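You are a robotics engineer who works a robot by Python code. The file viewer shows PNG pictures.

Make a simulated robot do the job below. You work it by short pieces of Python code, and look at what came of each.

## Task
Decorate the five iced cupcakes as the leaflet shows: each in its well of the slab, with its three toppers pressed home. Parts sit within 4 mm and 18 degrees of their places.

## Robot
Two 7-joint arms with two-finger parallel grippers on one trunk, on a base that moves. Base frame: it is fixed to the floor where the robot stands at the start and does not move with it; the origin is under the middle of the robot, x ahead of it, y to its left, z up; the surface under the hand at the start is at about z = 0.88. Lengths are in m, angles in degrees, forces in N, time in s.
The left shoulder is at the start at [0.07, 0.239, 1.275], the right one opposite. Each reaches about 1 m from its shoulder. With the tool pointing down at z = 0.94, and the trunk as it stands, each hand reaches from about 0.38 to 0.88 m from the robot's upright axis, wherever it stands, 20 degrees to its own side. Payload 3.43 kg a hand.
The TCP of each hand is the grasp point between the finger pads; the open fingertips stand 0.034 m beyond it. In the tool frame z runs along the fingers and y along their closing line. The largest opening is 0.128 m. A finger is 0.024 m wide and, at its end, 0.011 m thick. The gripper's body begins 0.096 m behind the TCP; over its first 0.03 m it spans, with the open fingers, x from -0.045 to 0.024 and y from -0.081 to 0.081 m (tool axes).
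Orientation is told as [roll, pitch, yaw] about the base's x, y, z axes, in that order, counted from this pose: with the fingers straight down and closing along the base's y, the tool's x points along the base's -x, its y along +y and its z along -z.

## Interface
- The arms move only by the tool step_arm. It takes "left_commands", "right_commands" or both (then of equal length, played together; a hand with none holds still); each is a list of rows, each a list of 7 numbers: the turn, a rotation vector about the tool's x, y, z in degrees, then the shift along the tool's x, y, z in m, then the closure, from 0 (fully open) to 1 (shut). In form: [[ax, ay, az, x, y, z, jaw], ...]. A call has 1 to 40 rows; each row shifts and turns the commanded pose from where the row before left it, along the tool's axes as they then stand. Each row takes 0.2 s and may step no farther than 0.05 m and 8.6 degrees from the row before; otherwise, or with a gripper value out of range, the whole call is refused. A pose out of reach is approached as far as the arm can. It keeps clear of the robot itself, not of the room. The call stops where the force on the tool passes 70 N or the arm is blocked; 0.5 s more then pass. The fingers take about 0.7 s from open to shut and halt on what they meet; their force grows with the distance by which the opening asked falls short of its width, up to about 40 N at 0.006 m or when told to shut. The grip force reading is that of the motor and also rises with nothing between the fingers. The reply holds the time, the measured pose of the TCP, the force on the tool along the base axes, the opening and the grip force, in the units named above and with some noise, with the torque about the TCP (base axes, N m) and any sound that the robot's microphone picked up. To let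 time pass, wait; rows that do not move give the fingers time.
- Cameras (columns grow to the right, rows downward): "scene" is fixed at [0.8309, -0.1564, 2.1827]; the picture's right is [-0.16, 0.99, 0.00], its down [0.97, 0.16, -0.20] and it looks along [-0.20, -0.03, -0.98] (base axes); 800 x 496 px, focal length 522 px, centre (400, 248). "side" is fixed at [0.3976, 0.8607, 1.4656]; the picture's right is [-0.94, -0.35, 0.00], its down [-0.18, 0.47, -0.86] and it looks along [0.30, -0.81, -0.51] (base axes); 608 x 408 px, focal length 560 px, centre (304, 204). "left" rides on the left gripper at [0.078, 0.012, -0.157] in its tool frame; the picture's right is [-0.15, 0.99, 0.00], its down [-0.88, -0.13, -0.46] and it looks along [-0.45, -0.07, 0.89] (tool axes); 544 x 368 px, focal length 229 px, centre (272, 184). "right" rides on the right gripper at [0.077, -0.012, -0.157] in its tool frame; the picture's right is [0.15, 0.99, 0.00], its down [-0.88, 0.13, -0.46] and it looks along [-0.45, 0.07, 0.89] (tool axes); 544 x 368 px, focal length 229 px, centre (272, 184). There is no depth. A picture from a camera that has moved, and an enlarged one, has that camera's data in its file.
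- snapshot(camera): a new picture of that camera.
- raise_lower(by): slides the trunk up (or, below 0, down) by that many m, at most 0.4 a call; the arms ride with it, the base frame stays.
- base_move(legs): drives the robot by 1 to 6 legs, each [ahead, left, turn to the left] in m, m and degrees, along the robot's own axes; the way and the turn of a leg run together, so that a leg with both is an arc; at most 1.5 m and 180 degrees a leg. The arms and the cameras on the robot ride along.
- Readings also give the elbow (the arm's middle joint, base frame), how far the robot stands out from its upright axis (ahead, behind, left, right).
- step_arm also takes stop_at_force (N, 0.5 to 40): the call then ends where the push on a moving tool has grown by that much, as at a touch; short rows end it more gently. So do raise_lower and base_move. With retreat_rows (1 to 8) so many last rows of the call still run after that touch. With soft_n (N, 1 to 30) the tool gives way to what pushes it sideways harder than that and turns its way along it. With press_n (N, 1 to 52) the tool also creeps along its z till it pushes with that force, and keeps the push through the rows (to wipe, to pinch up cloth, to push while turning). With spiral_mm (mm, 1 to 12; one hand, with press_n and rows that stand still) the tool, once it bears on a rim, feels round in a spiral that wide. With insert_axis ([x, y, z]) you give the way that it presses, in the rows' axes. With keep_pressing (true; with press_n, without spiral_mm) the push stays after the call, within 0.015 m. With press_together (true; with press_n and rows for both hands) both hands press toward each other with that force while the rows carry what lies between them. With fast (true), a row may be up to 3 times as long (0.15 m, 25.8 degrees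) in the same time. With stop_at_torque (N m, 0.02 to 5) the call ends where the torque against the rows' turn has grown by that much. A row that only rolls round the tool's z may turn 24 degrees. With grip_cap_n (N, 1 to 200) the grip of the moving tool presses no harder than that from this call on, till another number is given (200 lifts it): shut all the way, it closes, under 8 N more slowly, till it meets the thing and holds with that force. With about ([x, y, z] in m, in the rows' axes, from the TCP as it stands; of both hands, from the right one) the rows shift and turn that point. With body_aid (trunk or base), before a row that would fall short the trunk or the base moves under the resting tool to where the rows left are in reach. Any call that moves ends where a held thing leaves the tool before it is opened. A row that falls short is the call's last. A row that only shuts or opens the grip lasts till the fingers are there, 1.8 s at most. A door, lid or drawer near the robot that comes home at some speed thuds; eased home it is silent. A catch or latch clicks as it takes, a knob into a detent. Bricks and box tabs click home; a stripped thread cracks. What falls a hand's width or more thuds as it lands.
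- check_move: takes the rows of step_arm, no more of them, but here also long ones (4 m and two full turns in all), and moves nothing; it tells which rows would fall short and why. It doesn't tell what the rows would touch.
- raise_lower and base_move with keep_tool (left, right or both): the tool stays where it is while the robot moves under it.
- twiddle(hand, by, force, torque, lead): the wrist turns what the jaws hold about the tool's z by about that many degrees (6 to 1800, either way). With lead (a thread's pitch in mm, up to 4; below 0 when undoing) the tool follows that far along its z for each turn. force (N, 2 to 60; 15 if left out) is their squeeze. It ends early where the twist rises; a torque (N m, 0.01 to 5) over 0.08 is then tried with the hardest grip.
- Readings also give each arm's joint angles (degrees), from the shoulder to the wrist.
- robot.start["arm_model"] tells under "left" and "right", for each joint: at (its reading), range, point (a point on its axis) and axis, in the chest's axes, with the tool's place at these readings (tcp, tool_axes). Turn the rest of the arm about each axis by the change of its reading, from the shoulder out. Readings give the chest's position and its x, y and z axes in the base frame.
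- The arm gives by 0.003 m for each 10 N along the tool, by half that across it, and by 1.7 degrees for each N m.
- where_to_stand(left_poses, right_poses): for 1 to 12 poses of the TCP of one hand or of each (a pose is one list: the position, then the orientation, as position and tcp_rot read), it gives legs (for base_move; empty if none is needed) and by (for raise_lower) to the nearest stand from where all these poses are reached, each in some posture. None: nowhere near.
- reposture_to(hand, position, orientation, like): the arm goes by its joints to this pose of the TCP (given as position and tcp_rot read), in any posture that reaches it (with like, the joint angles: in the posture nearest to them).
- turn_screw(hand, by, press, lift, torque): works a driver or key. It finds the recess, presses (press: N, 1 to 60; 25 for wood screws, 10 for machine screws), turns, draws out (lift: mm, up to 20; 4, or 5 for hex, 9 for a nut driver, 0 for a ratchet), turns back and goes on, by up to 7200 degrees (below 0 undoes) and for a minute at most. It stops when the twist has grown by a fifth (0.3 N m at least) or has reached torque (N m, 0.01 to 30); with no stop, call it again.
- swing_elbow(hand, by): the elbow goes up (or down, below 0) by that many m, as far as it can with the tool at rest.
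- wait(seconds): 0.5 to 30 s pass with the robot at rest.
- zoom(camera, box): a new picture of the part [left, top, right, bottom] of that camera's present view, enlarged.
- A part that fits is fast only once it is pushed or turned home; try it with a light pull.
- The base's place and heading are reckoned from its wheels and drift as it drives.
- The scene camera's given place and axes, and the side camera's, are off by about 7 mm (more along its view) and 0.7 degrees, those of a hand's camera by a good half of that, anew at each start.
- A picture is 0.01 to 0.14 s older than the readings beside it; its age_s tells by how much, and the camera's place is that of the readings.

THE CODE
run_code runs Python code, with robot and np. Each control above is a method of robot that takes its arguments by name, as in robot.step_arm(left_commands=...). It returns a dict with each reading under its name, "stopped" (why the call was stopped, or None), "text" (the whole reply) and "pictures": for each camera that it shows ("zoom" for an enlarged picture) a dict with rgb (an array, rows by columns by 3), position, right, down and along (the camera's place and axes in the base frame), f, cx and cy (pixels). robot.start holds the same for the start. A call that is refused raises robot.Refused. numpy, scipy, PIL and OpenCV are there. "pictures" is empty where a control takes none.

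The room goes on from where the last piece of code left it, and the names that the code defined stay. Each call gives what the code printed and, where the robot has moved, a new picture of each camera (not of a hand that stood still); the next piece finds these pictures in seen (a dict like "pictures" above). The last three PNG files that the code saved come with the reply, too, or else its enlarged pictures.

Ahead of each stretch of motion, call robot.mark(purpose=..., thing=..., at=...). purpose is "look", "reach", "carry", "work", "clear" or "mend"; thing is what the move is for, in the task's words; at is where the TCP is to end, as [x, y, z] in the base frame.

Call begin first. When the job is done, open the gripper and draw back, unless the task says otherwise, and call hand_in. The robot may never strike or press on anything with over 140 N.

Request:
begin()

```text
The code runs in /workdir/runs/start0.
t: 0.0
left_position: [0.5991, -0.0172, 1.2197]
left_tcp_rot: [0.0, 0.1, 0.0]
left_contact_force: [0.3, -0.2, 0.0]
left_ft_torque: [0.03, -0.01, -0.01]
left_finger_gap: 0.1278
left_grip_force: 0.1
left_joint angles: [106.0, 12.0, -85.0, 85.0, -75.0, 99.3, -105.0]
left_elbow: [0.4793, 0.2959, 1.3954]
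right_position: [0.3494, -0.4789, 1.194]
right_tcp_rot: [0.0, 0.0, 0.0]
right_contact_force: [-0.2, 1.0, -0.1]
right_ft_torque: [0.0, 0.01, 0.01]
right_finger_gap: 0.128
right_grip_force: 0.2
right_joint angles: [48.8, 87.7, -17.3, 129.2, -70.2, 114.9, -135.1]
right_elbow: [0.1093, -0.6687, 1.2785]
trunk travel left (down, up): [-0.755, 0.185]
robot x, y, heading: [0.0009, -0.0005, 0.1]
stands out: [0.647, 0.299, 0.363, 0.745]
chest position: [0.0051, -0.0039, 1.2736]
chest axes: [[1.0, 0.0, -0.0034], [0.0, 1.0, 0.0019], [0.0034, -0.0019, 1.0]]
at 0 s; pictures: scene, right, left, side
```

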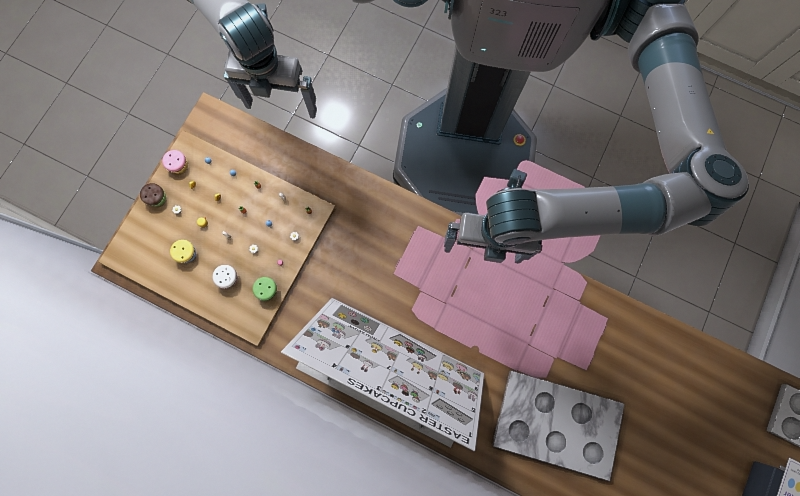

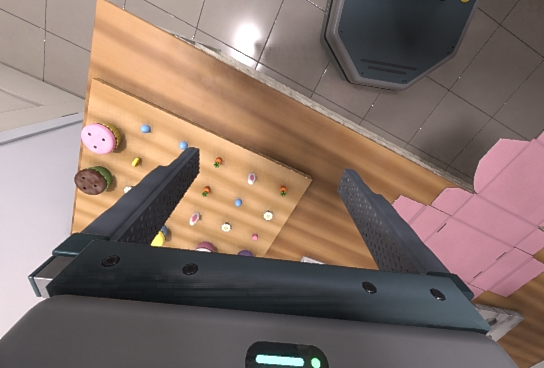

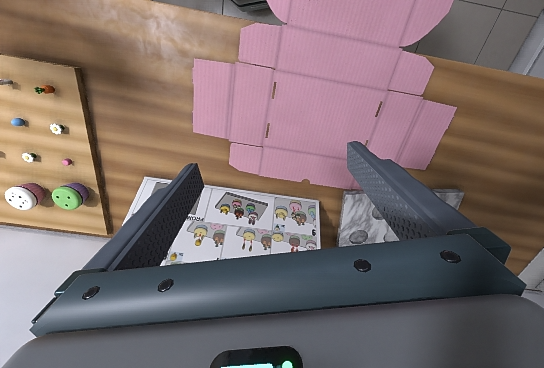

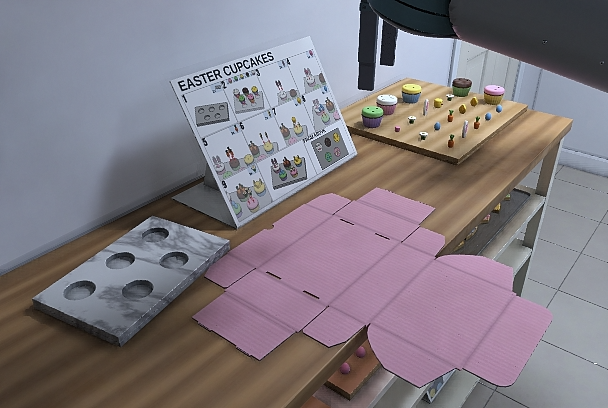

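```python
from PIL import Image
import os
print(robot.start.keys())
def sv(p,name):
    Image.fromarray(p['rgb']).save(name)
z=robot.zoom(camera='side',box=[160,25,370,235]); print(z['text']); sv(z['pictures']['zoom'],'a.png')
z=robot.zoom(camera='scene',box=[275,290,495,460]); p=z['pictures']['zoom']; Image.fromarray(p['rgb'][::-1,::-1]).save('b.png')
z=robot.zoom(camera='scene',box=[90,110,340,350]); sv(z['pictures']['zoom'],'c.png')
print({k:v for k,v in z['pictures']['zoom'].items() if k!='rgb'}, z['pictures']['zoom']['rgb'].shape)
print(robot.start['arm_model'])
```

```text
dict_keys(['stopped', 'text', 't', 'left_position', 'left_tcp_rot', 'left_contact_force', 'left_ft_torque', 'left_finger_gap', 'left_grip_force', 'left_joint angles', 'left_elbow', 'right_position', 'right_tcp_rot', 'right_contact_force', 'right_ft_torque', 'right_finger_gap', 'right_grip_force', 'right_joint angles', 'right_elbow', 'trunk travel left (down, up)', 'robot x, y, heading', 'stands out', 'chest position', 'chest axes', 'pictures', 'arm_model'])
1.94 times; it has an f, cx and cy of its own
{'position': array([ 0.8309, -0.1564,  2.1827]), 'right': array([-0.1613,  0.9869,  0.    ]), 'down': array([ 0.9667,  0.158 , -0.2014]), 'along': array([-0.1987, -0.0325, -0.9795]), 'f': 1078.7, 'cx': 782.3, 'cy': 285.2, 'age_s': 0.101} (496, 800, 3)
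{'left': {'at': [106.0, 11.96, -84.98, 85.05, -75.05, 99.34, -104.99], 'range': [[-66.0, 170.0], [-23.0, 147.0], [-147.0, 147.0], [2.0, 144.0], [-164.0, 164.0], [-115.0, 115.0], [-172.0, 172.0]], 'point': [[0.0657, 0.1658, 0.0003], [0.0657, 0.2419, 0.0001], [0.1865, 0.2686, 0.0351], [0.4739, 0.2991, 0.1215], [0.5313, 0.206, 0.1479], [0.5895, -0.012, 0.186], [0.5898, -0.0122, 0.131]], 'axis': [[0.0, -1.0, 0.0019], [-0.2788, 0.0019, 0.9603], [-0.9395, -0.2078, -0.2724], [0.2952, -0.0875, -0.9514], [-0.2543, 0.9527, -0.1665], [0.966, 0.2586, 0.0047], [-0.0057, 0.0029, 1.0]], 'slides': [False, False, False, False, False, False, False], 'tcp': [0.5909, -0.0127, -0.05], 'tool_axes': [[-1.0, -0.0001, -0.0057], [0.0, 1.0, -0.0029], [0.0057, -0.0029, -1.0]]}, 'right': {'at': [48.77, 87.71, -17.27, 129.17, -70.19, 114.89, -135.13], 'range': [[-66.0, 170.0], [-23.0, 147.0], [-147.0, 147.0], [2.0, 144.0], [-164.0, 164.0], [-115.0, 115.0], [-172.0, 172.0]], 'point': [[0.0657, -0.1608, 0.0009], [0.0657, -0.237, 0.001], [0.0696, -0.3654, -0.0021], [0.1064, -0.6646, 0.0078], [0.1937, -0.6206, 0.0635], [0.3403, -0.4738, 0.1603], [0.3406, -0.474, 0.1053]], 'axis': [[0.0, -1.0, 0.0019], [-0.6566, -0.0015, -0.7543], [0.0301, -0.9993, -0.0243], [-0.5247, -0.0365, 0.8505], [0.6405, 0.6412, 0.4227], [-0.7054, 0.7088, -0.0063], [0.0059, -0.003, -1.0]], 'slides': [False, False, False, False, False, False, False], 'tcp': [0.3417, -0.4745, -0.0757], 'tool_axes': [[-1.0, 0.0002, -0.0059], [0.0002, 1.0, -0.003], [0.0059, -0.003, -1.0]]}}
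at 0 s; pictures: a.png, b.png, c.png
```

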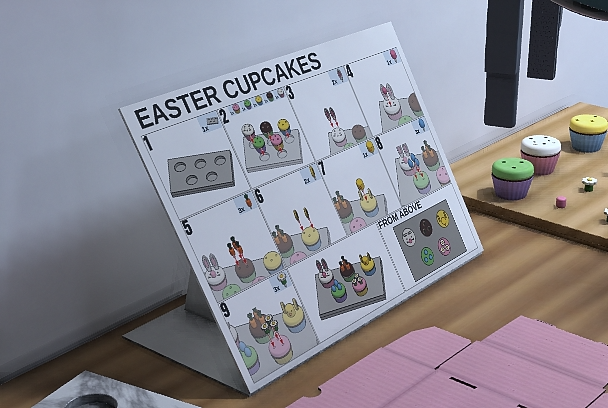

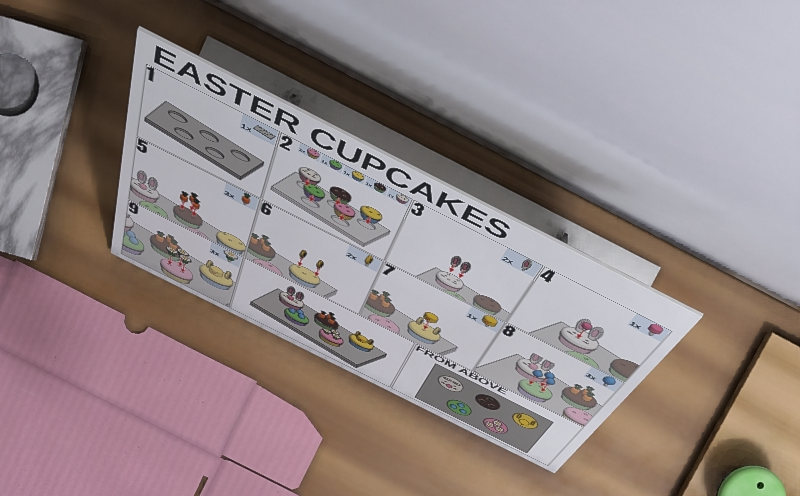

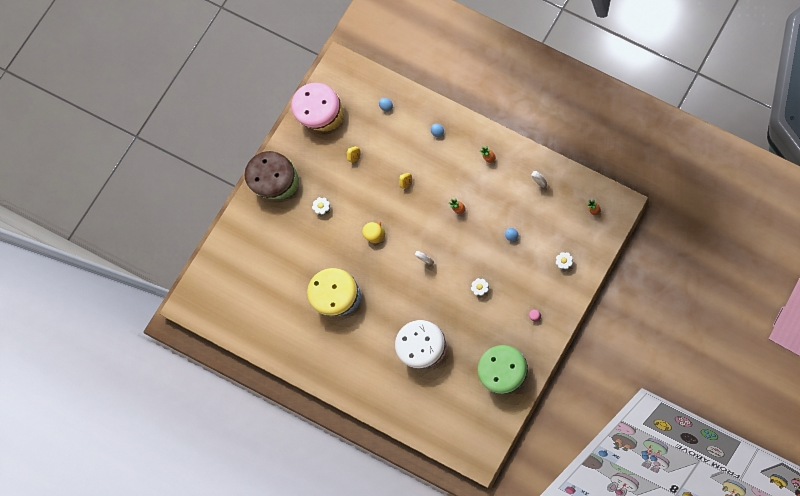

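```python
import cv2
def zm(cam,box,name=None,rot=False):
    z=robot.zoom(camera=cam,box=list(box)); p=z['pictures']['zoom']
    if name:
        Image.fromarray(p['rgb'][::-1,::-1] if rot else p['rgb']).save(name)
    return p
zm('side',[295,115,365,180],'a.png')
zm('side',[255,135,325,200],'b.png')
zm('scene',[310,295,400,360],'c.png',True)
```

```text
at 0 s; pictures: a.png, b.png, c.png
```

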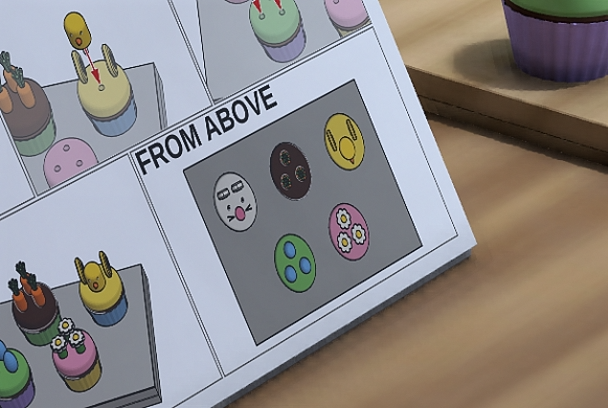

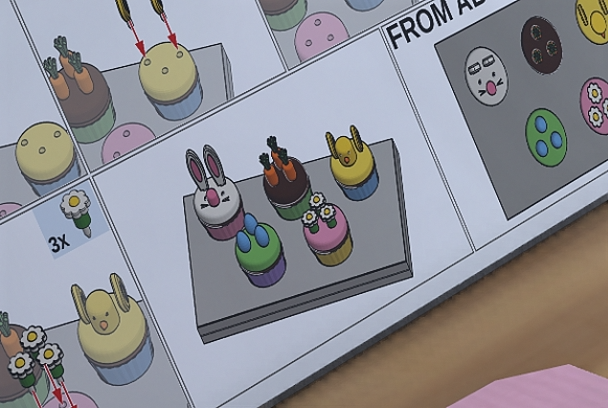

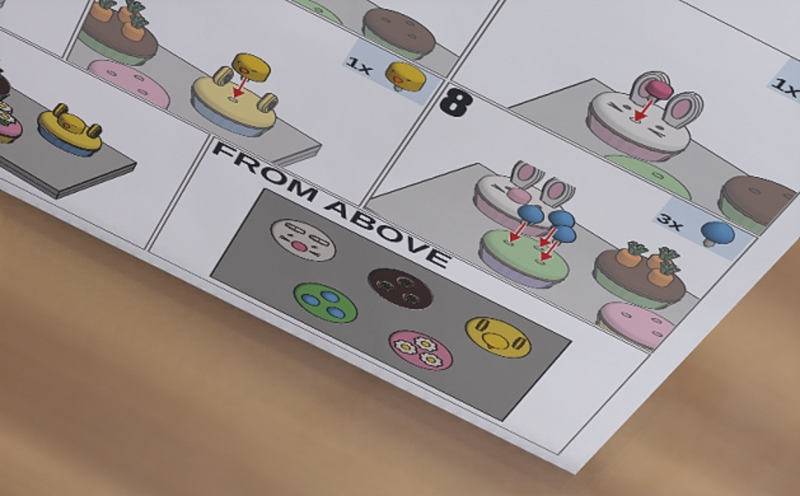

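```python
def mosaic(cam,box,s=6):
    W,H={'side':(608,408),'scene':(800,496),'left':(544,368),'right':(544,368)}[cam]
    base=robot.snapshot(camera=cam)['pictures'][cam]
    l,t,r,b=box
    out=np.zeros((int((b-t)*s),int((r-l)*s),3),np.uint8)
    f=base['f']*s; cx=(base['cx']-l)*s; cy=(base['cy']-t)*s
    w=int(W/s); h=int(H/s)
    for y in range(t,b,h-4):
        for x in range(l,r,w-4):
            x0=min(x,W-w); y0=min(y,H-h)
            p=robot.zoom(camera=cam,box=[x0,y0,x0+w,y0+h])['pictures']['zoom']
            k=f/p['f']
            M=np.array([[k,0,cx-k*p['cx']+0.5*k-0.5],[0,k,cy-k*p['cy']+0.5*k-0.5]])
            im=cv2.warpAffine(p['rgb'],M,(out.shape[1],out.shape[0]),flags=cv2.INTER_CUBIC)
            m=np.zeros(p['rgb'].shape[:2],np.uint8); m[2:-2,2:-2]=255
            m=cv2.warpAffine(m,M,(out.shape[1],out.shape[0]))>250
            out[m]=im[m]
    d=dict(base); d.update(rgb=out,f=f,cx=cx,cy=cy)
    return d
LS=mosaic('side',(160,25,370,235))
sv(LS,'a.png')
src=np.float32([[169.5,80.5],[310.5,36],[357,153],[237,228]]); src=(src-[160,25])*6
Hm=cv2.getPerspectiveTransform(np.float32(src),np.float32([[0,0],[1400,0],[1400,1000],[0,1000]]))
Image.fromarray(cv2.warpPerspective(LS['rgb'],Hm,(1400,1000),flags=cv2.INTER_CUBIC)).save('b.png')
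```

```text
at 0 s; pictures: a.png, b.png
```

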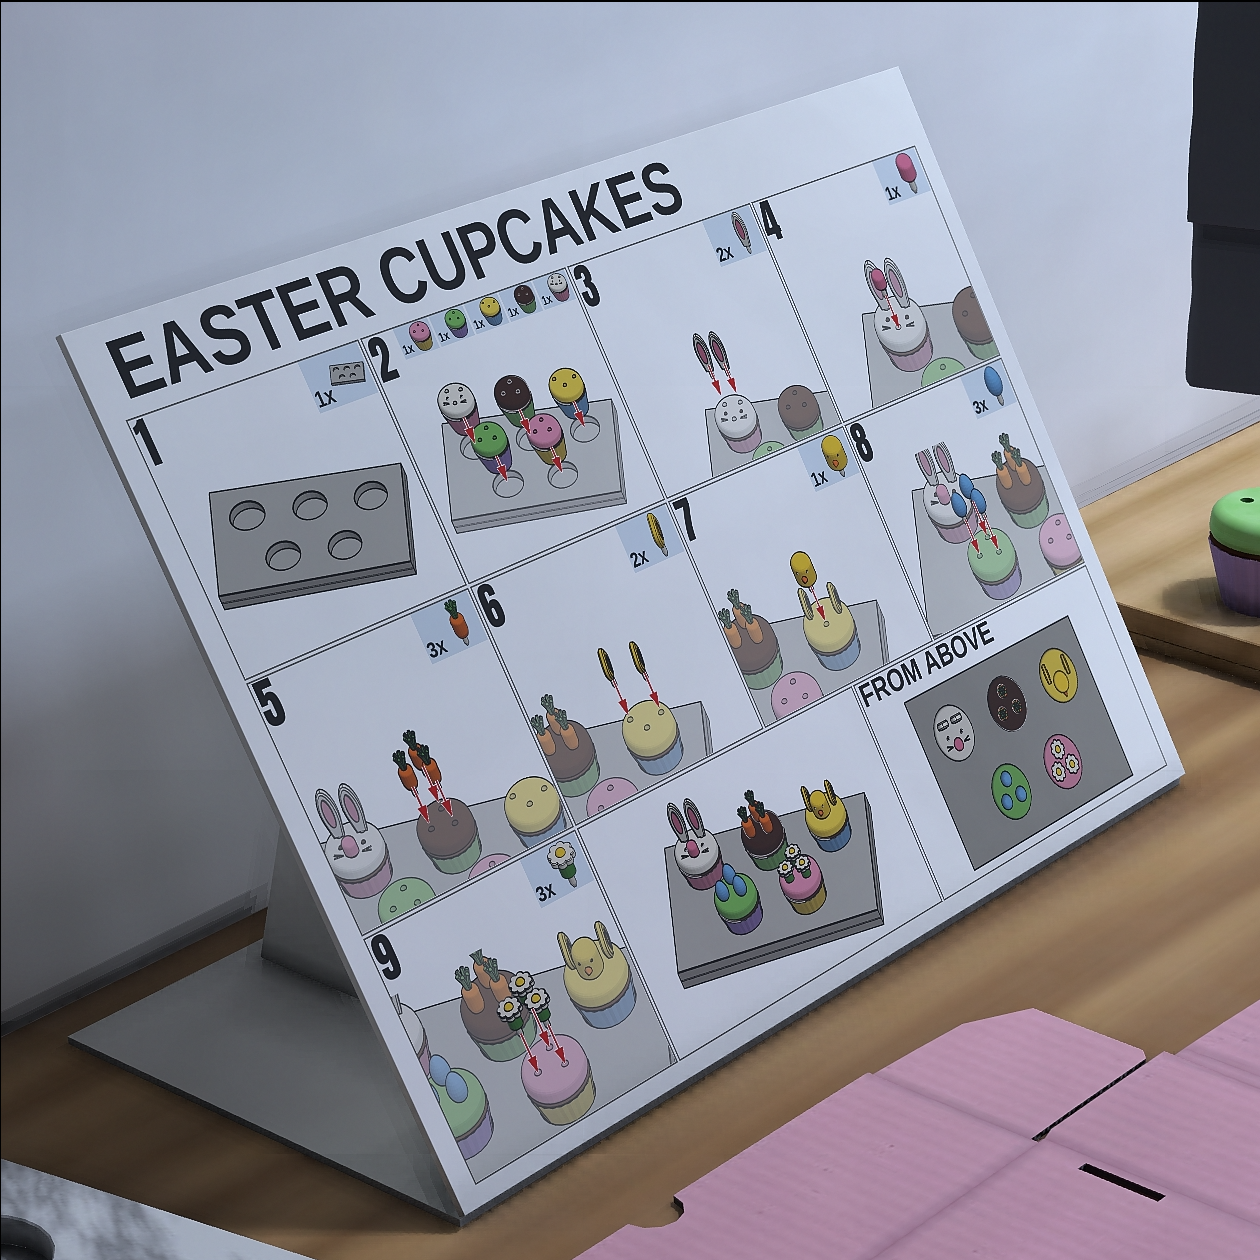

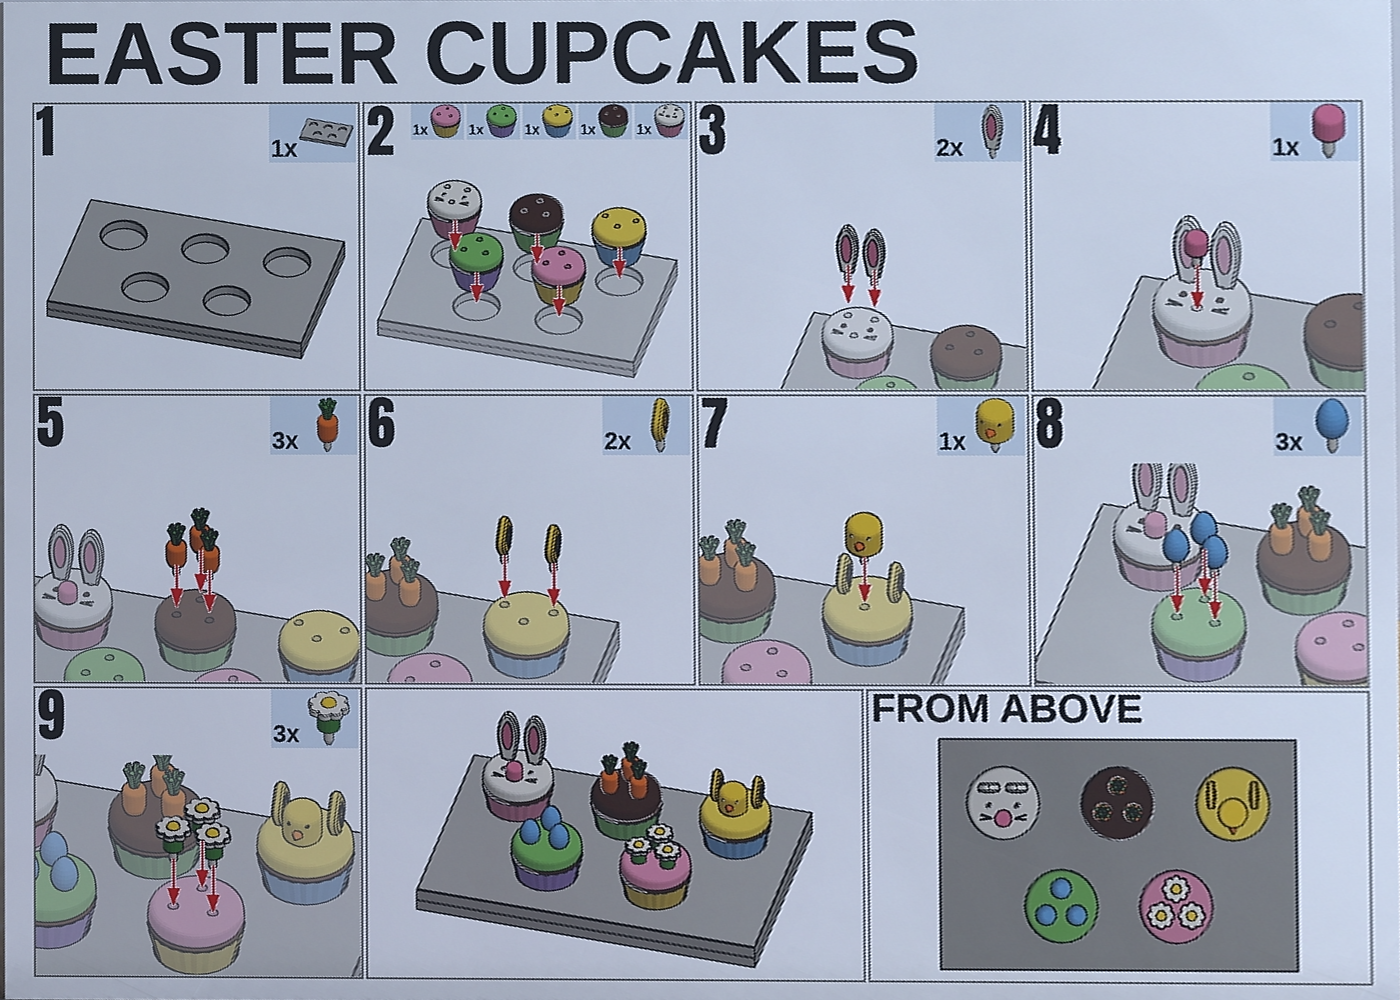

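```python
TS=mosaic('scene',(120,130,330,330)); sv(TS,'a.png')
TD=mosaic('side',(350,65,535,170)); sv(TD,'b.png')
SS=mosaic('scene',(480,355,640,495)); sv(SS,'c.png')
```

```text
at 0 s; pictures: a.png, b.png, c.png
```

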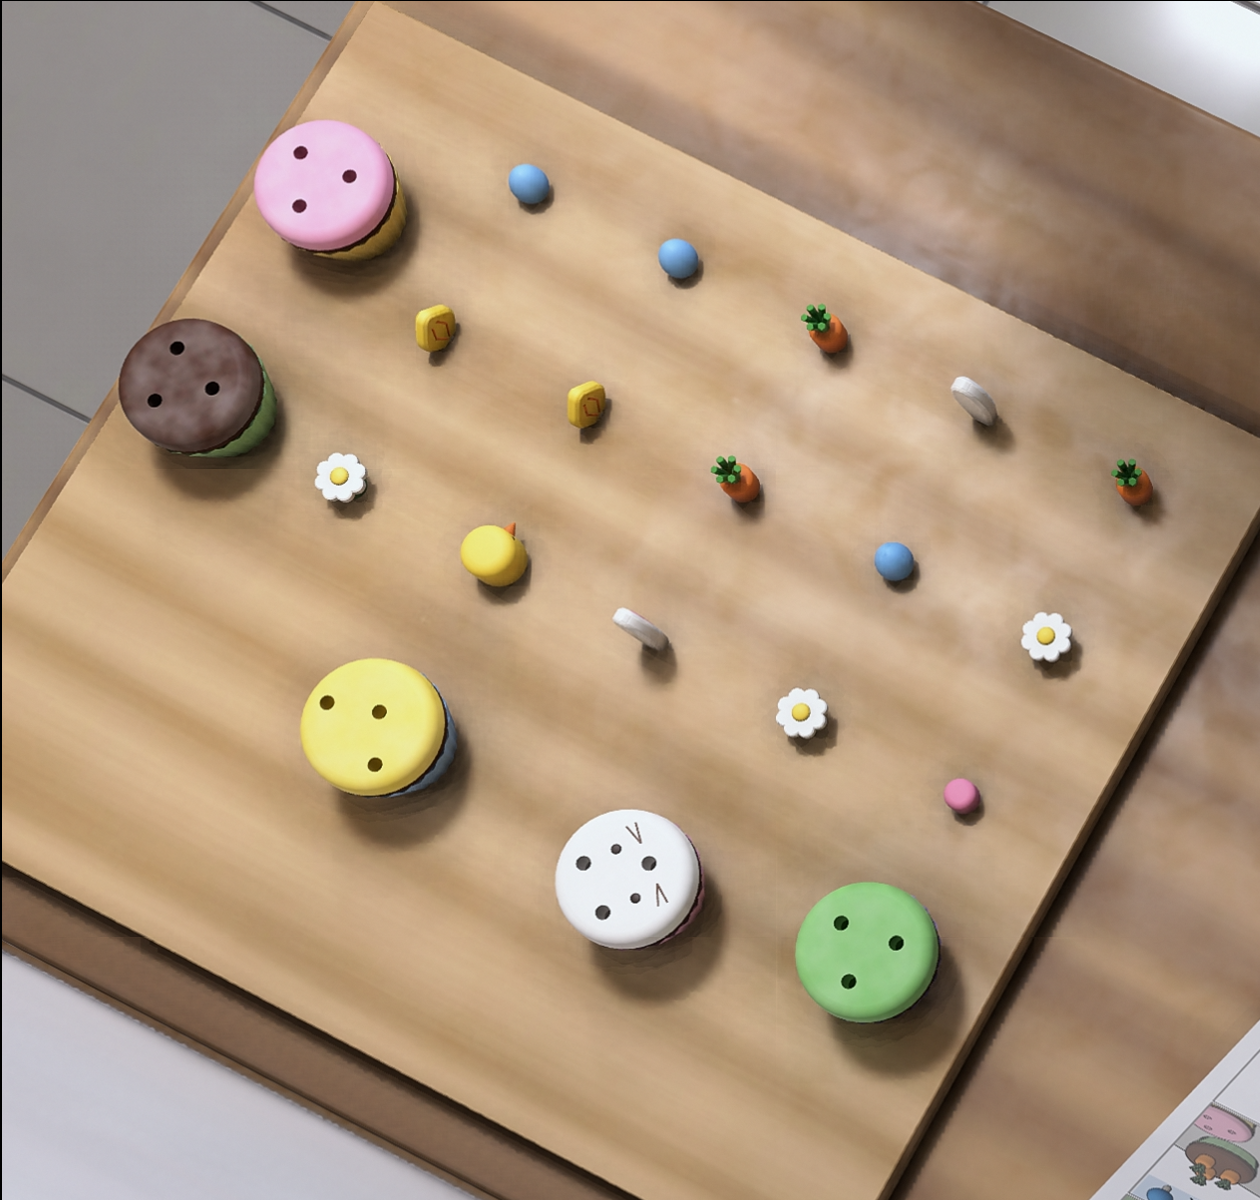

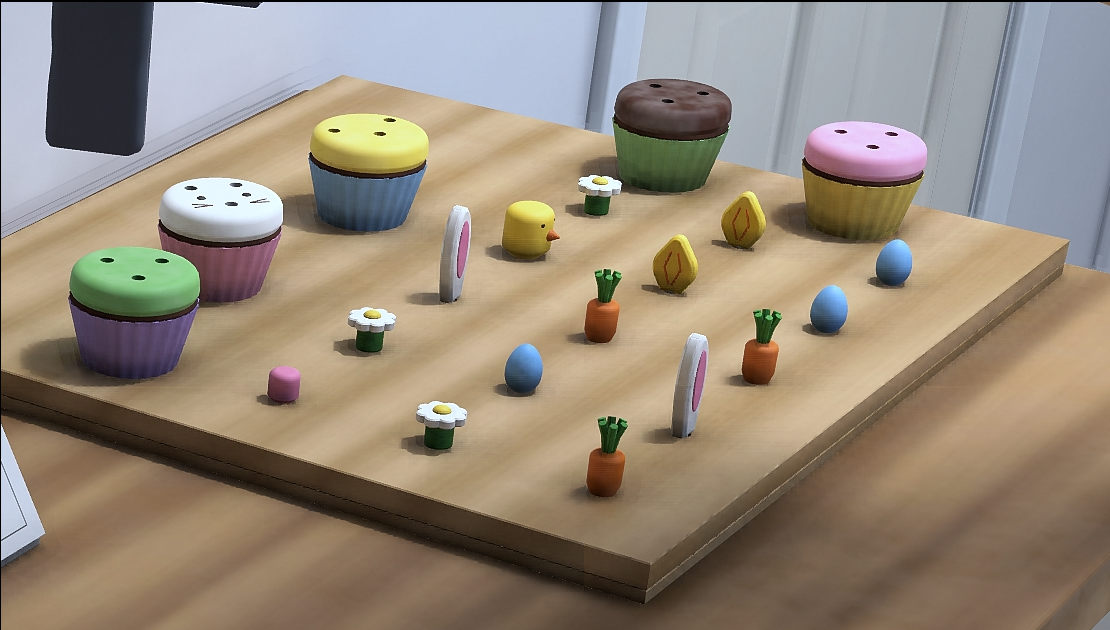

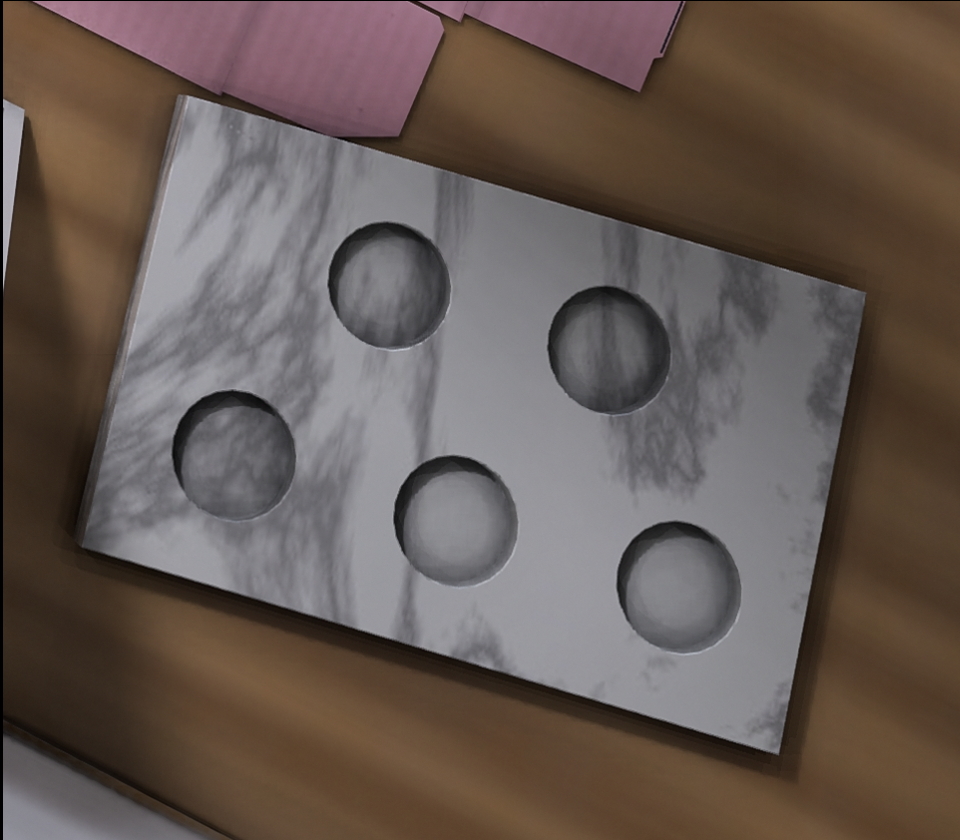

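```python
SD=mosaic('side',(20,205,240,355)); sv(SD,'a.png')
def ray(p,u,v):
    d=p['along']+p['right']*(u-p['cx'])/p['f']+p['down']*(v-p['cy'])/p['f']
    return np.array(p['position']),d/np.linalg.norm(d)
def onz(p,u,v,z):
    o,d=ray(p,u,v); return o+d*(z-o[2])/d[2]
def proj(p,X):
    r=np.array(X)-p['position']; w=r@p['along']
    return np.stack([p['cx']+p['f']*(r@p['right'])/w,p['cy']+p['f']*(r@p['down'])/w],-1)
def tri(*obs):
    A=np.zeros((3,3));b=np.zeros(3);rs=[]
    for p,u,v in obs:
        o,d=ray(p,u,v);P=np.eye(3)-np.outer(d,d);A+=P;b+=P@o;rs.append((o,P))
    X=np.linalg.solve(A,b)
    return X,[float(np.linalg.norm(P@(X-o))) for o,P in rs]
np.set_printoptions(precision=4,suppress=True,linewidth=160)
pairs={'pink1':((300.5,152.5),(892,134)),'pink2':((349.5,176),(873,147)),'pink3':((299.5,206),(840.5,131.5)),
'br1':((177,348),(702.5,93.5)),'br2':((212,388),(668,101)),'br3':((154.5,400.5),(655,85.5)),
'y1':((327,702.5),(390,120)),'y2':((379,712),(380,134)),'y3':((375,764.5),(334.5,130.5)),
'w1':((583.5,863),(236,185)),'w2':((649,863),(232,204)),'w3':((602.5,912),(191.5,188)),
'g1':((841,923),(162,261)),'g2':((896,943),(139,278)),'g3':((848.5,981.5),(107,260)),
'f1':((339.5,476),(600,180)),'f2':((801,712),(372,314)),'f3':((1046,635.5),(442,409)),'beak':((514,523),(560,237))}
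for k,(a,b) in pairs.items():
    print(k,*tri((TS,*a),(TD,*b)))
```

```text
pink1 [ 0.4298 -0.8143  0.9315] [0.004384861126740941, 0.004384861126740747]
pink2 [ 0.4369 -0.7911  0.9316] [0.004280658969747678, 0.004280658969747693]
pink3 [ 0.4534 -0.8086  0.9319] [0.004277530801177141, 0.004277530801177043]
br1 [ 0.5228 -0.8432  0.9324] [0.004193727156544756, 0.004193727156544559]
br2 [ 0.5374 -0.8242  0.9327] [0.004229788427257325, 0.004229788427257222]
br3 [ 0.5466 -0.8463  0.9329] [0.004224506074612889, 0.004224506074613004]
y1 [ 0.6603 -0.7432  0.934 ] [0.004003226367260101, 0.004003226367260281]
y2 [ 0.6608 -0.7214  0.9338] [0.003909336552800285, 0.003909336552800146]
y3 [ 0.6822 -0.7176  0.9343] [0.003940272880652238, 0.003940272880652327]
w1 [ 0.7085 -0.6246  0.9345] [0.0034576677198553687, 0.0034576677198551254]
w2 [ 0.7042 -0.5985  0.9346] [0.0034634828245345456, 0.003463482824534326]
w3 [ 0.7267 -0.6123  0.9348] [0.0034929693556751615, 0.003492969355675134]
g1 [ 0.7159 -0.5168  0.9346] [0.003106998964896503, 0.003106998964896601]
g2 [ 0.7202 -0.4934  0.9345] [0.0031490554906332055, 0.0031490554906332432]
g3 [ 0.7386 -0.5087  0.9349] [0.003032559197807077, 0.0030325591978069997]
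f1 [ 0.5602 -0.7758  0.9051] [0.004128322193097508, 0.004128322193097333]
f2 [ 0.6293 -0.5606  0.9056] [0.0033231575065805446, 0.0033231575065804015]
f3 [ 0.5808 -0.4666  0.9049] [0.0031677842907249106, 0.003167784290724965]
beak [ 0.5676 -0.6997  0.9012] [0.0040753506538283866, 0.004075350653828456]
at 0 s; pictures: a.png
```

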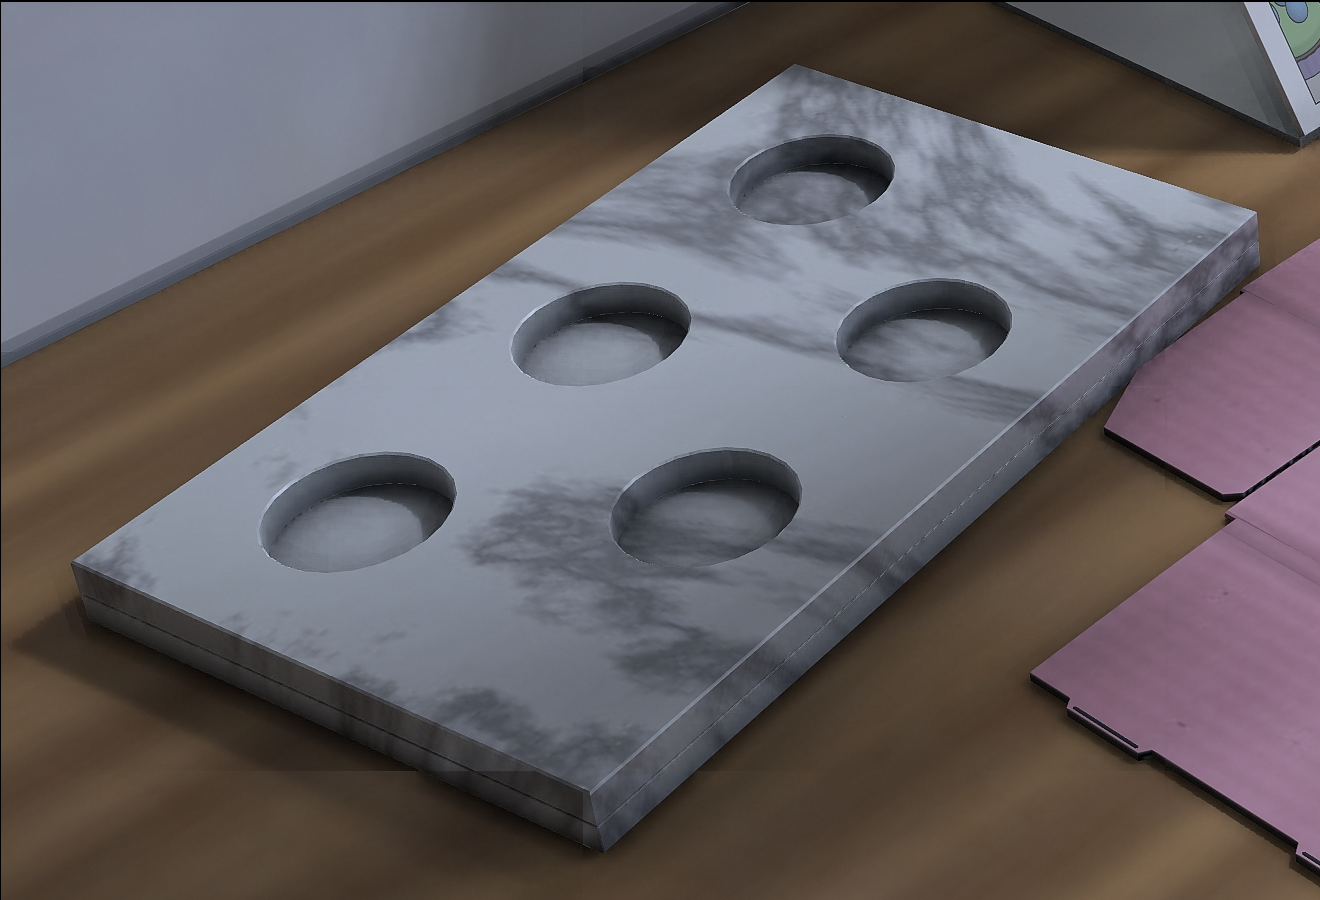

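```python
sp={'c_nr':((186,95),(1256,212)),'c_nl':((866,293),(590,792)),'c_fl':((779,754),(73,561)),'c_fr':((85,546),(796,64)),
'wp':((390,286),(924,330)),'wg':((609,350),(706,507)),'wy':((234.5,455),(811,179.5)),'wb':((456,521),(601,334)),'ww':((679,587),(357.5,512))}
for k,(a,b) in sp.items(): print(k,*tri((SS,*a),(SD,*b)))
sc=robot.start['pictures']['scene']; sd=robot.start['pictures']['side']
for uv in [(203,93),(395,183),(610,290),(798,378),(91,271),(520,494)]:
    print(uv,onz(sc,*uv,0.875))
for a,b in [((281,353),(309.7,36)),((474.5,450),(169.5,80.5)),((484.5,373.5),(237,227)),((332,298),(357,154))]:
    print('leaf',*tri((sc,*a),(sd,*b)))
for uv in [(394,177),(404,118),(450,90),(528,118),(537,150),(490,210),(440,205)]:
    print('base',uv,onz(sc,*uv,0.25))
full=mosaic('scene',(370,60,620,300),3); sv(full,'a.png')
print(robot.where_to_stand(right_poses=[[0.535,-0.838,0.93,0,0,0],[0.44,-0.80,0.93,0,0,0],[0.72,-0.51,0.93,0,0,0],[0.95,0.40,0.93,0,0,0]]))
```

```text
c_nr [0.8247 0.1141 0.89  ] [0.0008457975191723754, 0.0008457975191724183]
c_nl [0.8589 0.3915 0.889 ] [0.002914262860710939, 0.002914262860710998]
c_fl [1.0355 0.3706 0.8917] [0.0031947022633322286, 0.0031947022633321727]
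c_fr [1.0012 0.0949 0.8935] [0.0008049513392150913, 0.0008049513392150445]
wp [0.8854 0.2029 0.8907] [0.0012984791208396978, 0.001298479120839806]
wg [0.8964 0.2918 0.89  ] [0.0022040463662599294, 0.002204046366260102]
wy [0.9589 0.1492 0.8921] [0.0014422382861534258, 0.0014422382861533104]
wb [0.9698 0.2381 0.8914] [0.0020169439102969574, 0.0020169439102967787]
ww [0.9808 0.3272 0.8908] [0.00285665761636881, 0.002856657616368846]
(203, 93) [ 0.2268 -0.7989  0.875 ]
(395, 183) [ 0.3958 -0.2408  0.875 ]
(610, 290) [0.5869 0.339  0.875 ]
(798, 378) [0.7281 0.808  0.875 ]
(91, 271) [ 0.7507 -0.9631  0.875 ]
(520, 494) [1.0984 0.1708 0.875 ]
leaf [ 0.8601 -0.3887  1.14  ] [0.004296325528075748, 0.004296325528075512]
leaf [0.9817 0.011  1.1404] [0.0007151755765495678, 0.0007151755765495958]
leaf [0.8408 0.0534 0.8788] [0.0003293718996476496, 0.000329371899647769]
leaf [ 0.7179 -0.3478  0.8772] [0.0019014564789435373, 0.0019014564789436022]
base (394, 177) [ 0.1644 -0.289   0.25  ]
base (404, 118) [-0.0856 -0.2901  0.25  ]
base (450, 90) [-0.2354 -0.1265  0.25  ]
base (528, 118) [-0.1653  0.1975  0.25  ]
base (537, 150) [-0.0363  0.2476  0.25  ]
base (490, 210) [0.2362 0.0963 0.25  ]
base (440, 205) [ 0.2474 -0.096   0.25  ]
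{'stopped': None, 'text': 'legs: None\nby: None', 'legs': None, 'by': None, 'pictures': {}}
at 0 s; pictures: scene, side, a.png
```

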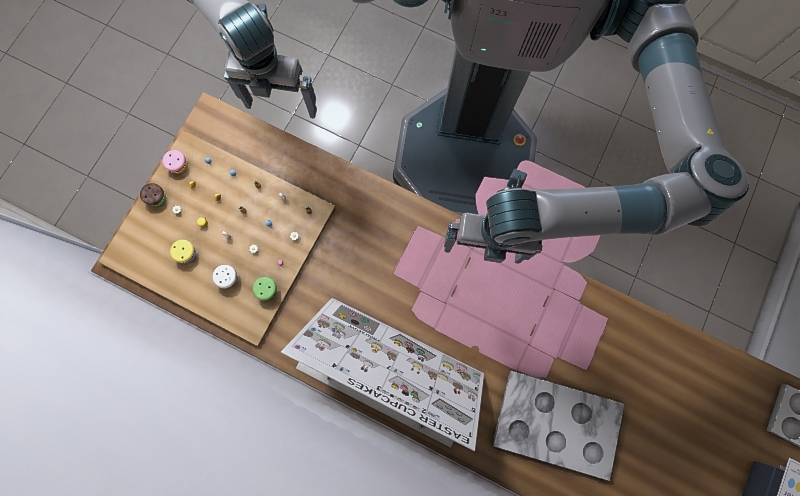

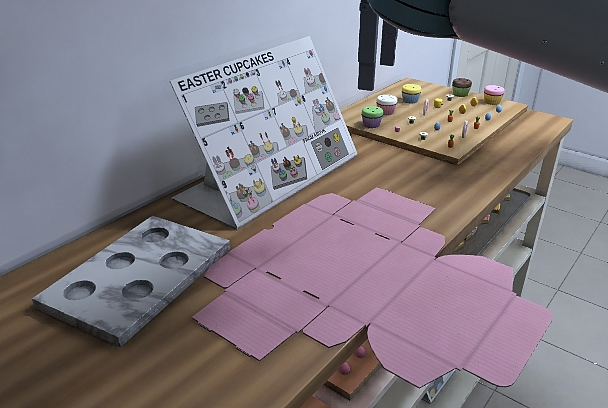

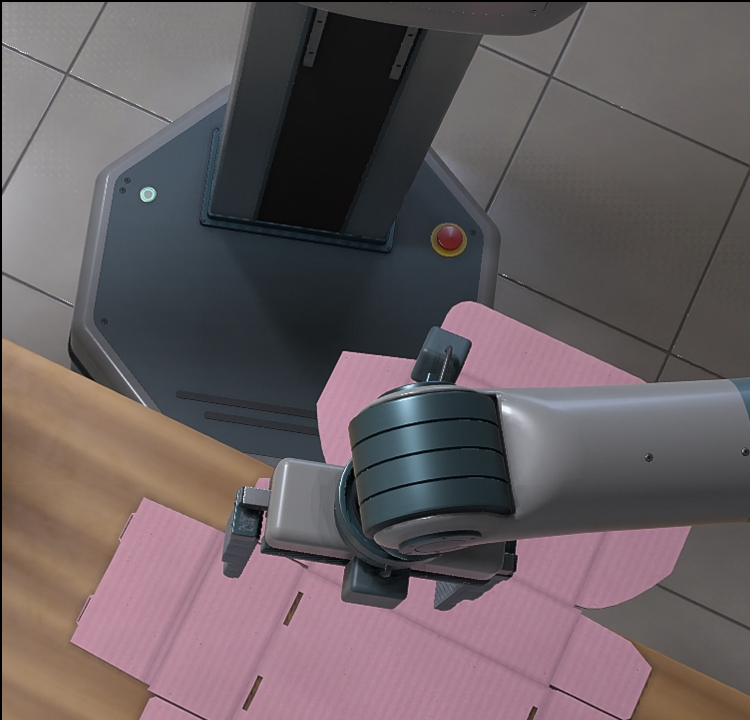

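```python
import time
L0=mosaic('left',(0,60,130,240)); sv(L0,'a.png')
R0=mosaic('right',(65,100,320,265),5); sv(R0,'b.png')
F0=mosaic('side',(340,0,440,100)); sv(F0,'c.png')
print({k:v for k,v in L0.items() if k!='rgb'})
```

```text
{'position': array([ 0.5213, -0.007 ,  1.377 ]), 'right': array([0.146 , 0.9893, 0.0013]), 'down': array([ 0.8807, -0.1305,  0.4553]), 'along': array([ 0.4506, -0.0653, -0.8904]), 'f': 1376.4, 'cx': 1632.0, 'cy': 744.0, 'age_s': 0.094}
at 0 s; pictures: a.png, b.png, c.png
```

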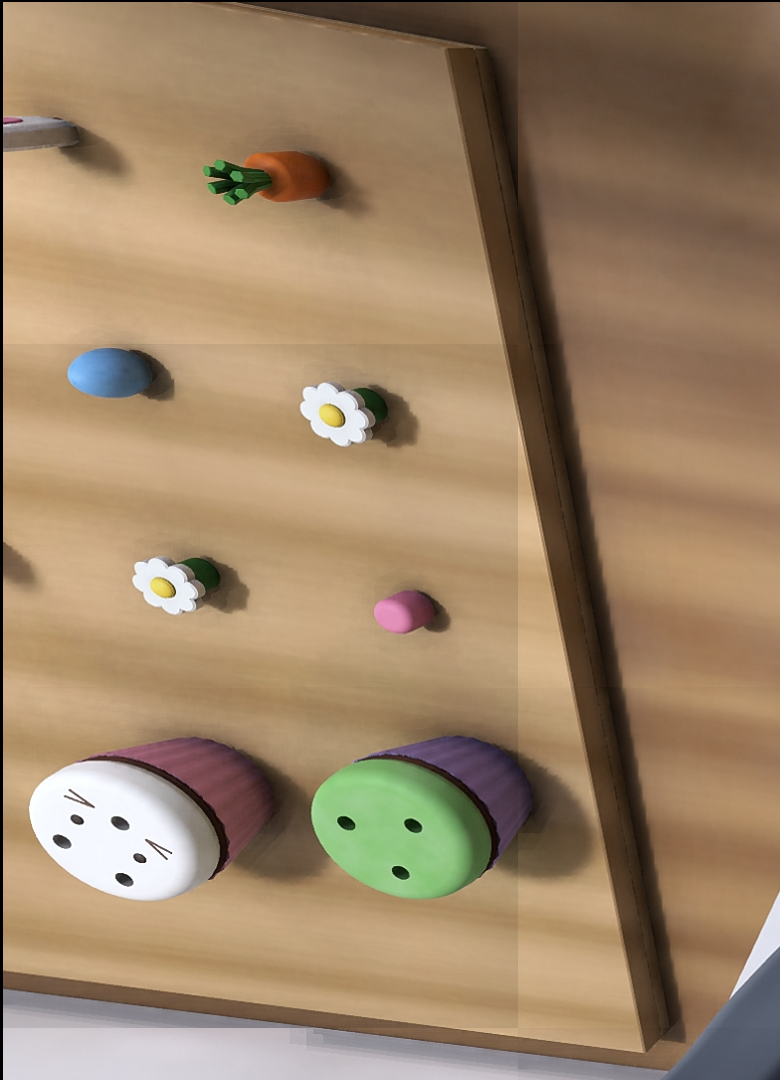

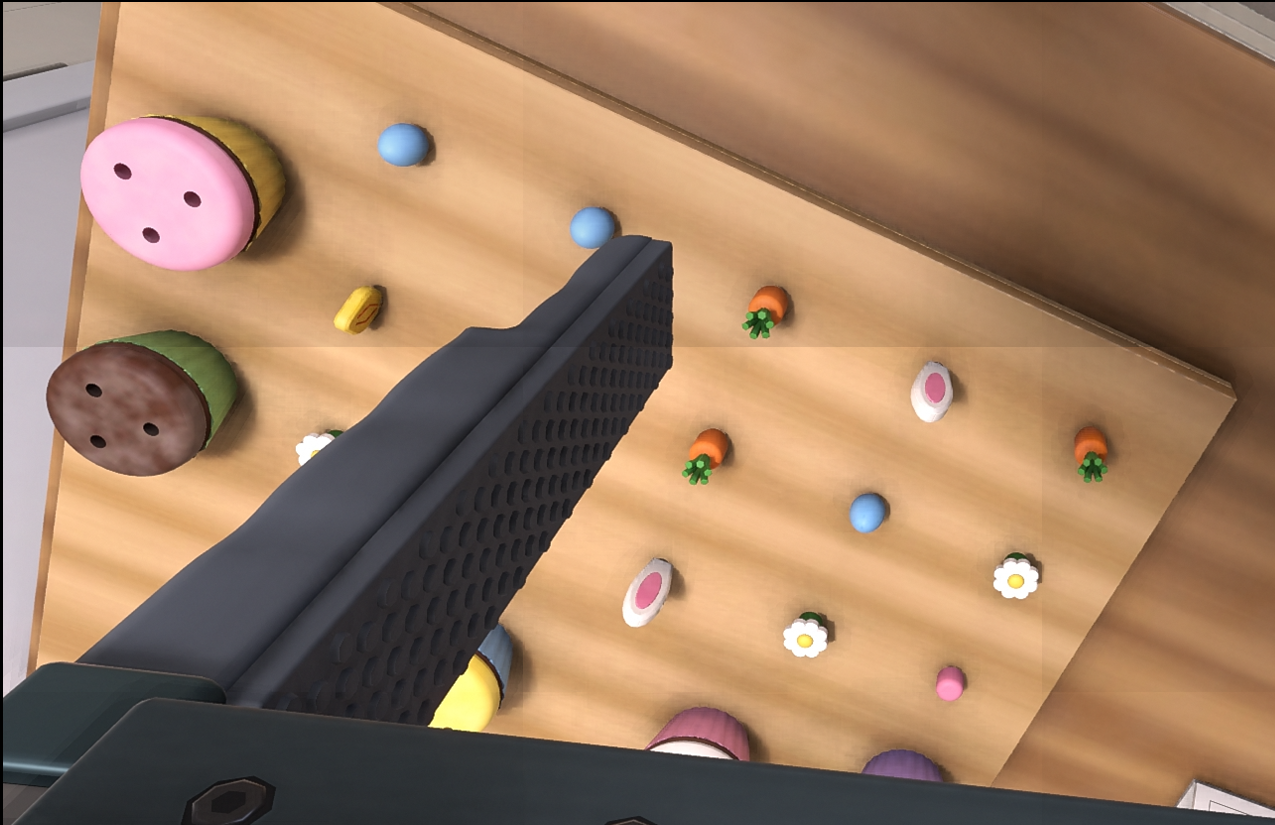

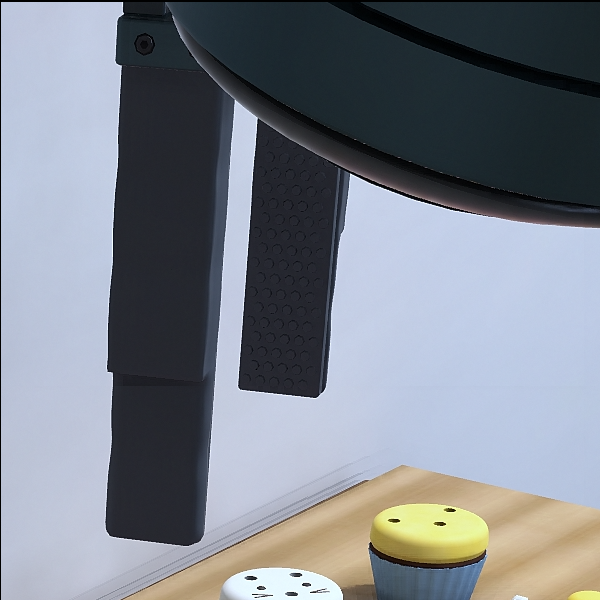

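```python
from scipy.spatial.transform import Rotation as Rot
from scipy.optimize import least_squares
AM=robot.start['arm_model']
R0T=np.diag([-1.,1,-1])
def Rrpy(rpy): return Rot.from_euler('xyz',rpy,degrees=True).as_matrix()@R0T
def Rz(a): return Rot.from_euler('z',a,degrees=True).as_matrix()
def rod(a,t):
    K=np.array([[0,-a[2],a[1]],[a[2],0,-a[0]],[-a[1],a[0],0]]); return np.eye(3)+np.sin(t)*K+(1-np.cos(t))*K@K
def fk(q,h='left'):
    m=AM[h]; R=np.eye(3); t=np.zeros(3); pts=[];axs=[]
    for i in range(7):
        p=np.array(m['point'][i]); a=np.array(m['axis'][i]); a=a/np.linalg.norm(a)
        pts.append(R@p+t); axs.append(R@a)
        Ri=rod(a,np.radians(q[i]-m['at'][i]))
        t=R@(p-Ri@p)+t; R=R@Ri
    return R@np.array(m['tcp'])+t, R@np.array(m['tool_axes']).T, np.array(pts),np.array(axs)
def ik(P,R,q0,h='left',marg=3,it=80):
    rg=np.array(AM[h]['range']); lo=rg[:,0]+marg; hi=rg[:,1]-marg
    q=np.clip(np.array(q0,float),lo,hi)
    for k in range(it):
        p,Rc,pts,axs=fk(q,h)
        e=np.r_[P-p,0.3*Rot.from_matrix(R@Rc.T).as_rotvec()]
        if np.linalg.norm(e)<2e-4: break
        J=np.vstack([np.cross(axs,p-pts).T,0.3*axs.T])
        free=np.ones(7,bool)
        for _ in range(3):
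            Jf=J*free; dq=np.degrees(Jf.T@np.linalg.solve(Jf@Jf.T+1e-4*np.eye(6),e))
            bad=((q<=lo+1e-6)&(dq<0))|((q>=hi-1e-6)&(dq>0))
            if not bad.any(): break
            free&=~bad
        s=max(1,np.abs(dq).max()/15); q=np.clip(q+dq/s,lo,hi)
    return q,np.linalg.norm(e)
q=np.array(AM['left']['at']); 
for j4 in [2,10,20,30,40,60]:
    q2=q.copy(); q2[3]=j4; pts=fk(q2)[2]; print(j4,np.linalg.norm(pts[5]-pts[1]))
TH=-17.3
def uv(P): return (Rz(-TH)@np.array([P[0],P[1],0]))[:2]
def xy(u,v): return (Rz(TH)@np.array([u,v,0]))[:2]
top_px={'egg1':(529,184,.9),'egg2':(678,258,.9),'car1':(828,335,.895),'ear1':(980,408,.895),'car3':(1134,488,.895),'wing1':(435,328,.9),'wing2':(586,405,.9),'car2':(741,484,.895),'egg3':(894,562,.9),'fl3':(1046,635.5,.905),'fl1':(339.5,476,.905),'head':(490,550,.91),'ear2':(650,636,.895),'fl2':(801,712,.905),'nose':(961,795,.897)}
for k,(a,b,z) in top_px.items():
    P=onz(TS,a,b,z); print(k,P,uv(P))
for k,P in {'pink':(0.44,-.8047),'brown':(.5356,-.8379),'yel':(.666,-.726),'white':(.712,-.610),'green':(.725,-.506),'wp':(.8854,.2029),'wg':(.8964,.2918),'wy':(.9589,.1492),'wb':(.9698,.2381),'ww':(.9808,.3272)}.items(): print(k,uv(P))
Rs=robot.start['pictures']['right']
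for px in [(327,48),(325,10),(350,82),(399,89),(455,55),(477,7)]:
    print(px,[onz(Rs,*px,z)[:2] for z in (0.15,0.25)])
```

```text
2 0.7659909557197694
10 0.7677867287443575
20 0.7648469323468495
30 0.756170487770781
40 0.7418263783916177
60 0.6966375616834278
egg1 [ 0.4225 -0.7282  0.9   ] [ 0.6199 -0.5696]
egg2 [ 0.445  -0.6569  0.9   ] [ 0.6202 -0.4949]
car1 [ 0.4671 -0.5874  0.895 ] [ 0.6206 -0.4219]
ear1 [ 0.4886 -0.5161  0.895 ] [ 0.62   -0.3474]
car3 [ 0.5128 -0.4441  0.895 ] [ 0.6216 -0.2715]
wing1 [ 0.4926 -0.7527  0.9   ] [ 0.6942 -0.5721]
wing2 [ 0.5157 -0.6808  0.9   ] [ 0.6949 -0.4967]
car2 [ 0.5381 -0.6096  0.895 ] [ 0.695 -0.422]
egg3 [ 0.5621 -0.5366  0.9   ] [ 0.6963 -0.3452]
fl3 [ 0.5839 -0.4656  0.905 ] [ 0.696  -0.2709]
fl1 [ 0.5643 -0.7745  0.905 ] [ 0.7691 -0.5716]
head [ 0.5865 -0.7019  0.91  ] [ 0.7686 -0.4957]
ear2 [ 0.6092 -0.6328  0.895 ] [ 0.7698 -0.4231]
fl2 [ 0.6324 -0.5597  0.905 ] [ 0.7703 -0.3463]
nose [ 0.6549 -0.4888  0.897 ] [ 0.7707 -0.2719]
pink [ 0.6594 -0.6375]
brown [ 0.7605 -0.6407]
yel [ 0.8518 -0.4951]
white [ 0.8612 -0.3707]
green [ 0.8427 -0.2675]
wp [0.785 0.457]
wg [0.7691 0.5452]
wy [0.8712 0.4276]
wb [0.8551 0.5157]
ww [0.8391 0.6041]
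(327, 48) [array([ 0.1603, -0.2551]), array([ 0.1696, -0.2748])]
(325, 10) [array([ 0.0264, -0.2986]), array([ 0.0469, -0.3147])]
(350, 82) [array([ 0.2808, -0.1106]), array([ 0.2801, -0.1423])]
(399, 89) [array([0.2763, 0.134 ]), array([0.276 , 0.0819])]
(455, 55) [array([0.102 , 0.3305]), array([0.1162, 0.2621])]
(477, 7) [array([-0.077 ,  0.3333]), array([-0.0479,  0.2646])]
at 0 s; pictures: none, as the robot has not moved
```

```python
def poses(L,yaw=-10): return [[x,y,z,0,0,yaw] for x,y,z in L]
top=[(0.4225,-0.728,0.93),(0.5643,-0.7745,0.93),(0.513,-0.444,0.93)]
wl=[(0.99,0.34,0.97),(0.965,0.135,0.97),(0.885,0.30,0.97)]
ck=[(0.44,-.8047,0.94),(.5356,-.8379,0.94)]
for nm,L in [('top+wells',top+wl),('all',top+wl+ck),('wells',wl),('tray',top+ck)]:
    print(nm,'L',robot.where_to_stand(left_poses=poses(L))['text'].replace('\n',' '),'| R',robot.where_to_stand(right_poses=poses(L))['text'].replace('\n',' '))
for px in [(527,160),(520,164),(484,177),(598,190),(600,237),(476,195)]: print(px,uv(onz(sc,*px,0.88)))
B=mosaic('side',(330,170,600,408),4); sv(B,'a.png')
```

```text
top+wells L legs: None by: None | R legs: None by: None
all L legs: None by: None | R legs: None by: None
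wells L legs: [[0.15, 0.15, 0.0], [0.0, 0.0, -60.0]] by: 0.0 | R legs: [[0.225, 0.3, 0.0], [0.0, 0.0, 30.0]] by: 0.0
tray L legs: [[0.0, -0.375, 0.0], [0.0, 0.0, -60.0]] by: 0.0 | R legs: [[0.075, -0.15, 0.0]] by: 0.0
(527, 160) [0.2383 0.1716]
(520, 164) [0.2568 0.1596]
(484, 177) [0.3319 0.0898]
(598, 190) [0.2313 0.3705]
(600, 237) [0.3457 0.4227]
(476, 195) [0.386  0.0918]
at 0 s; pictures: scene, side, a.png
```

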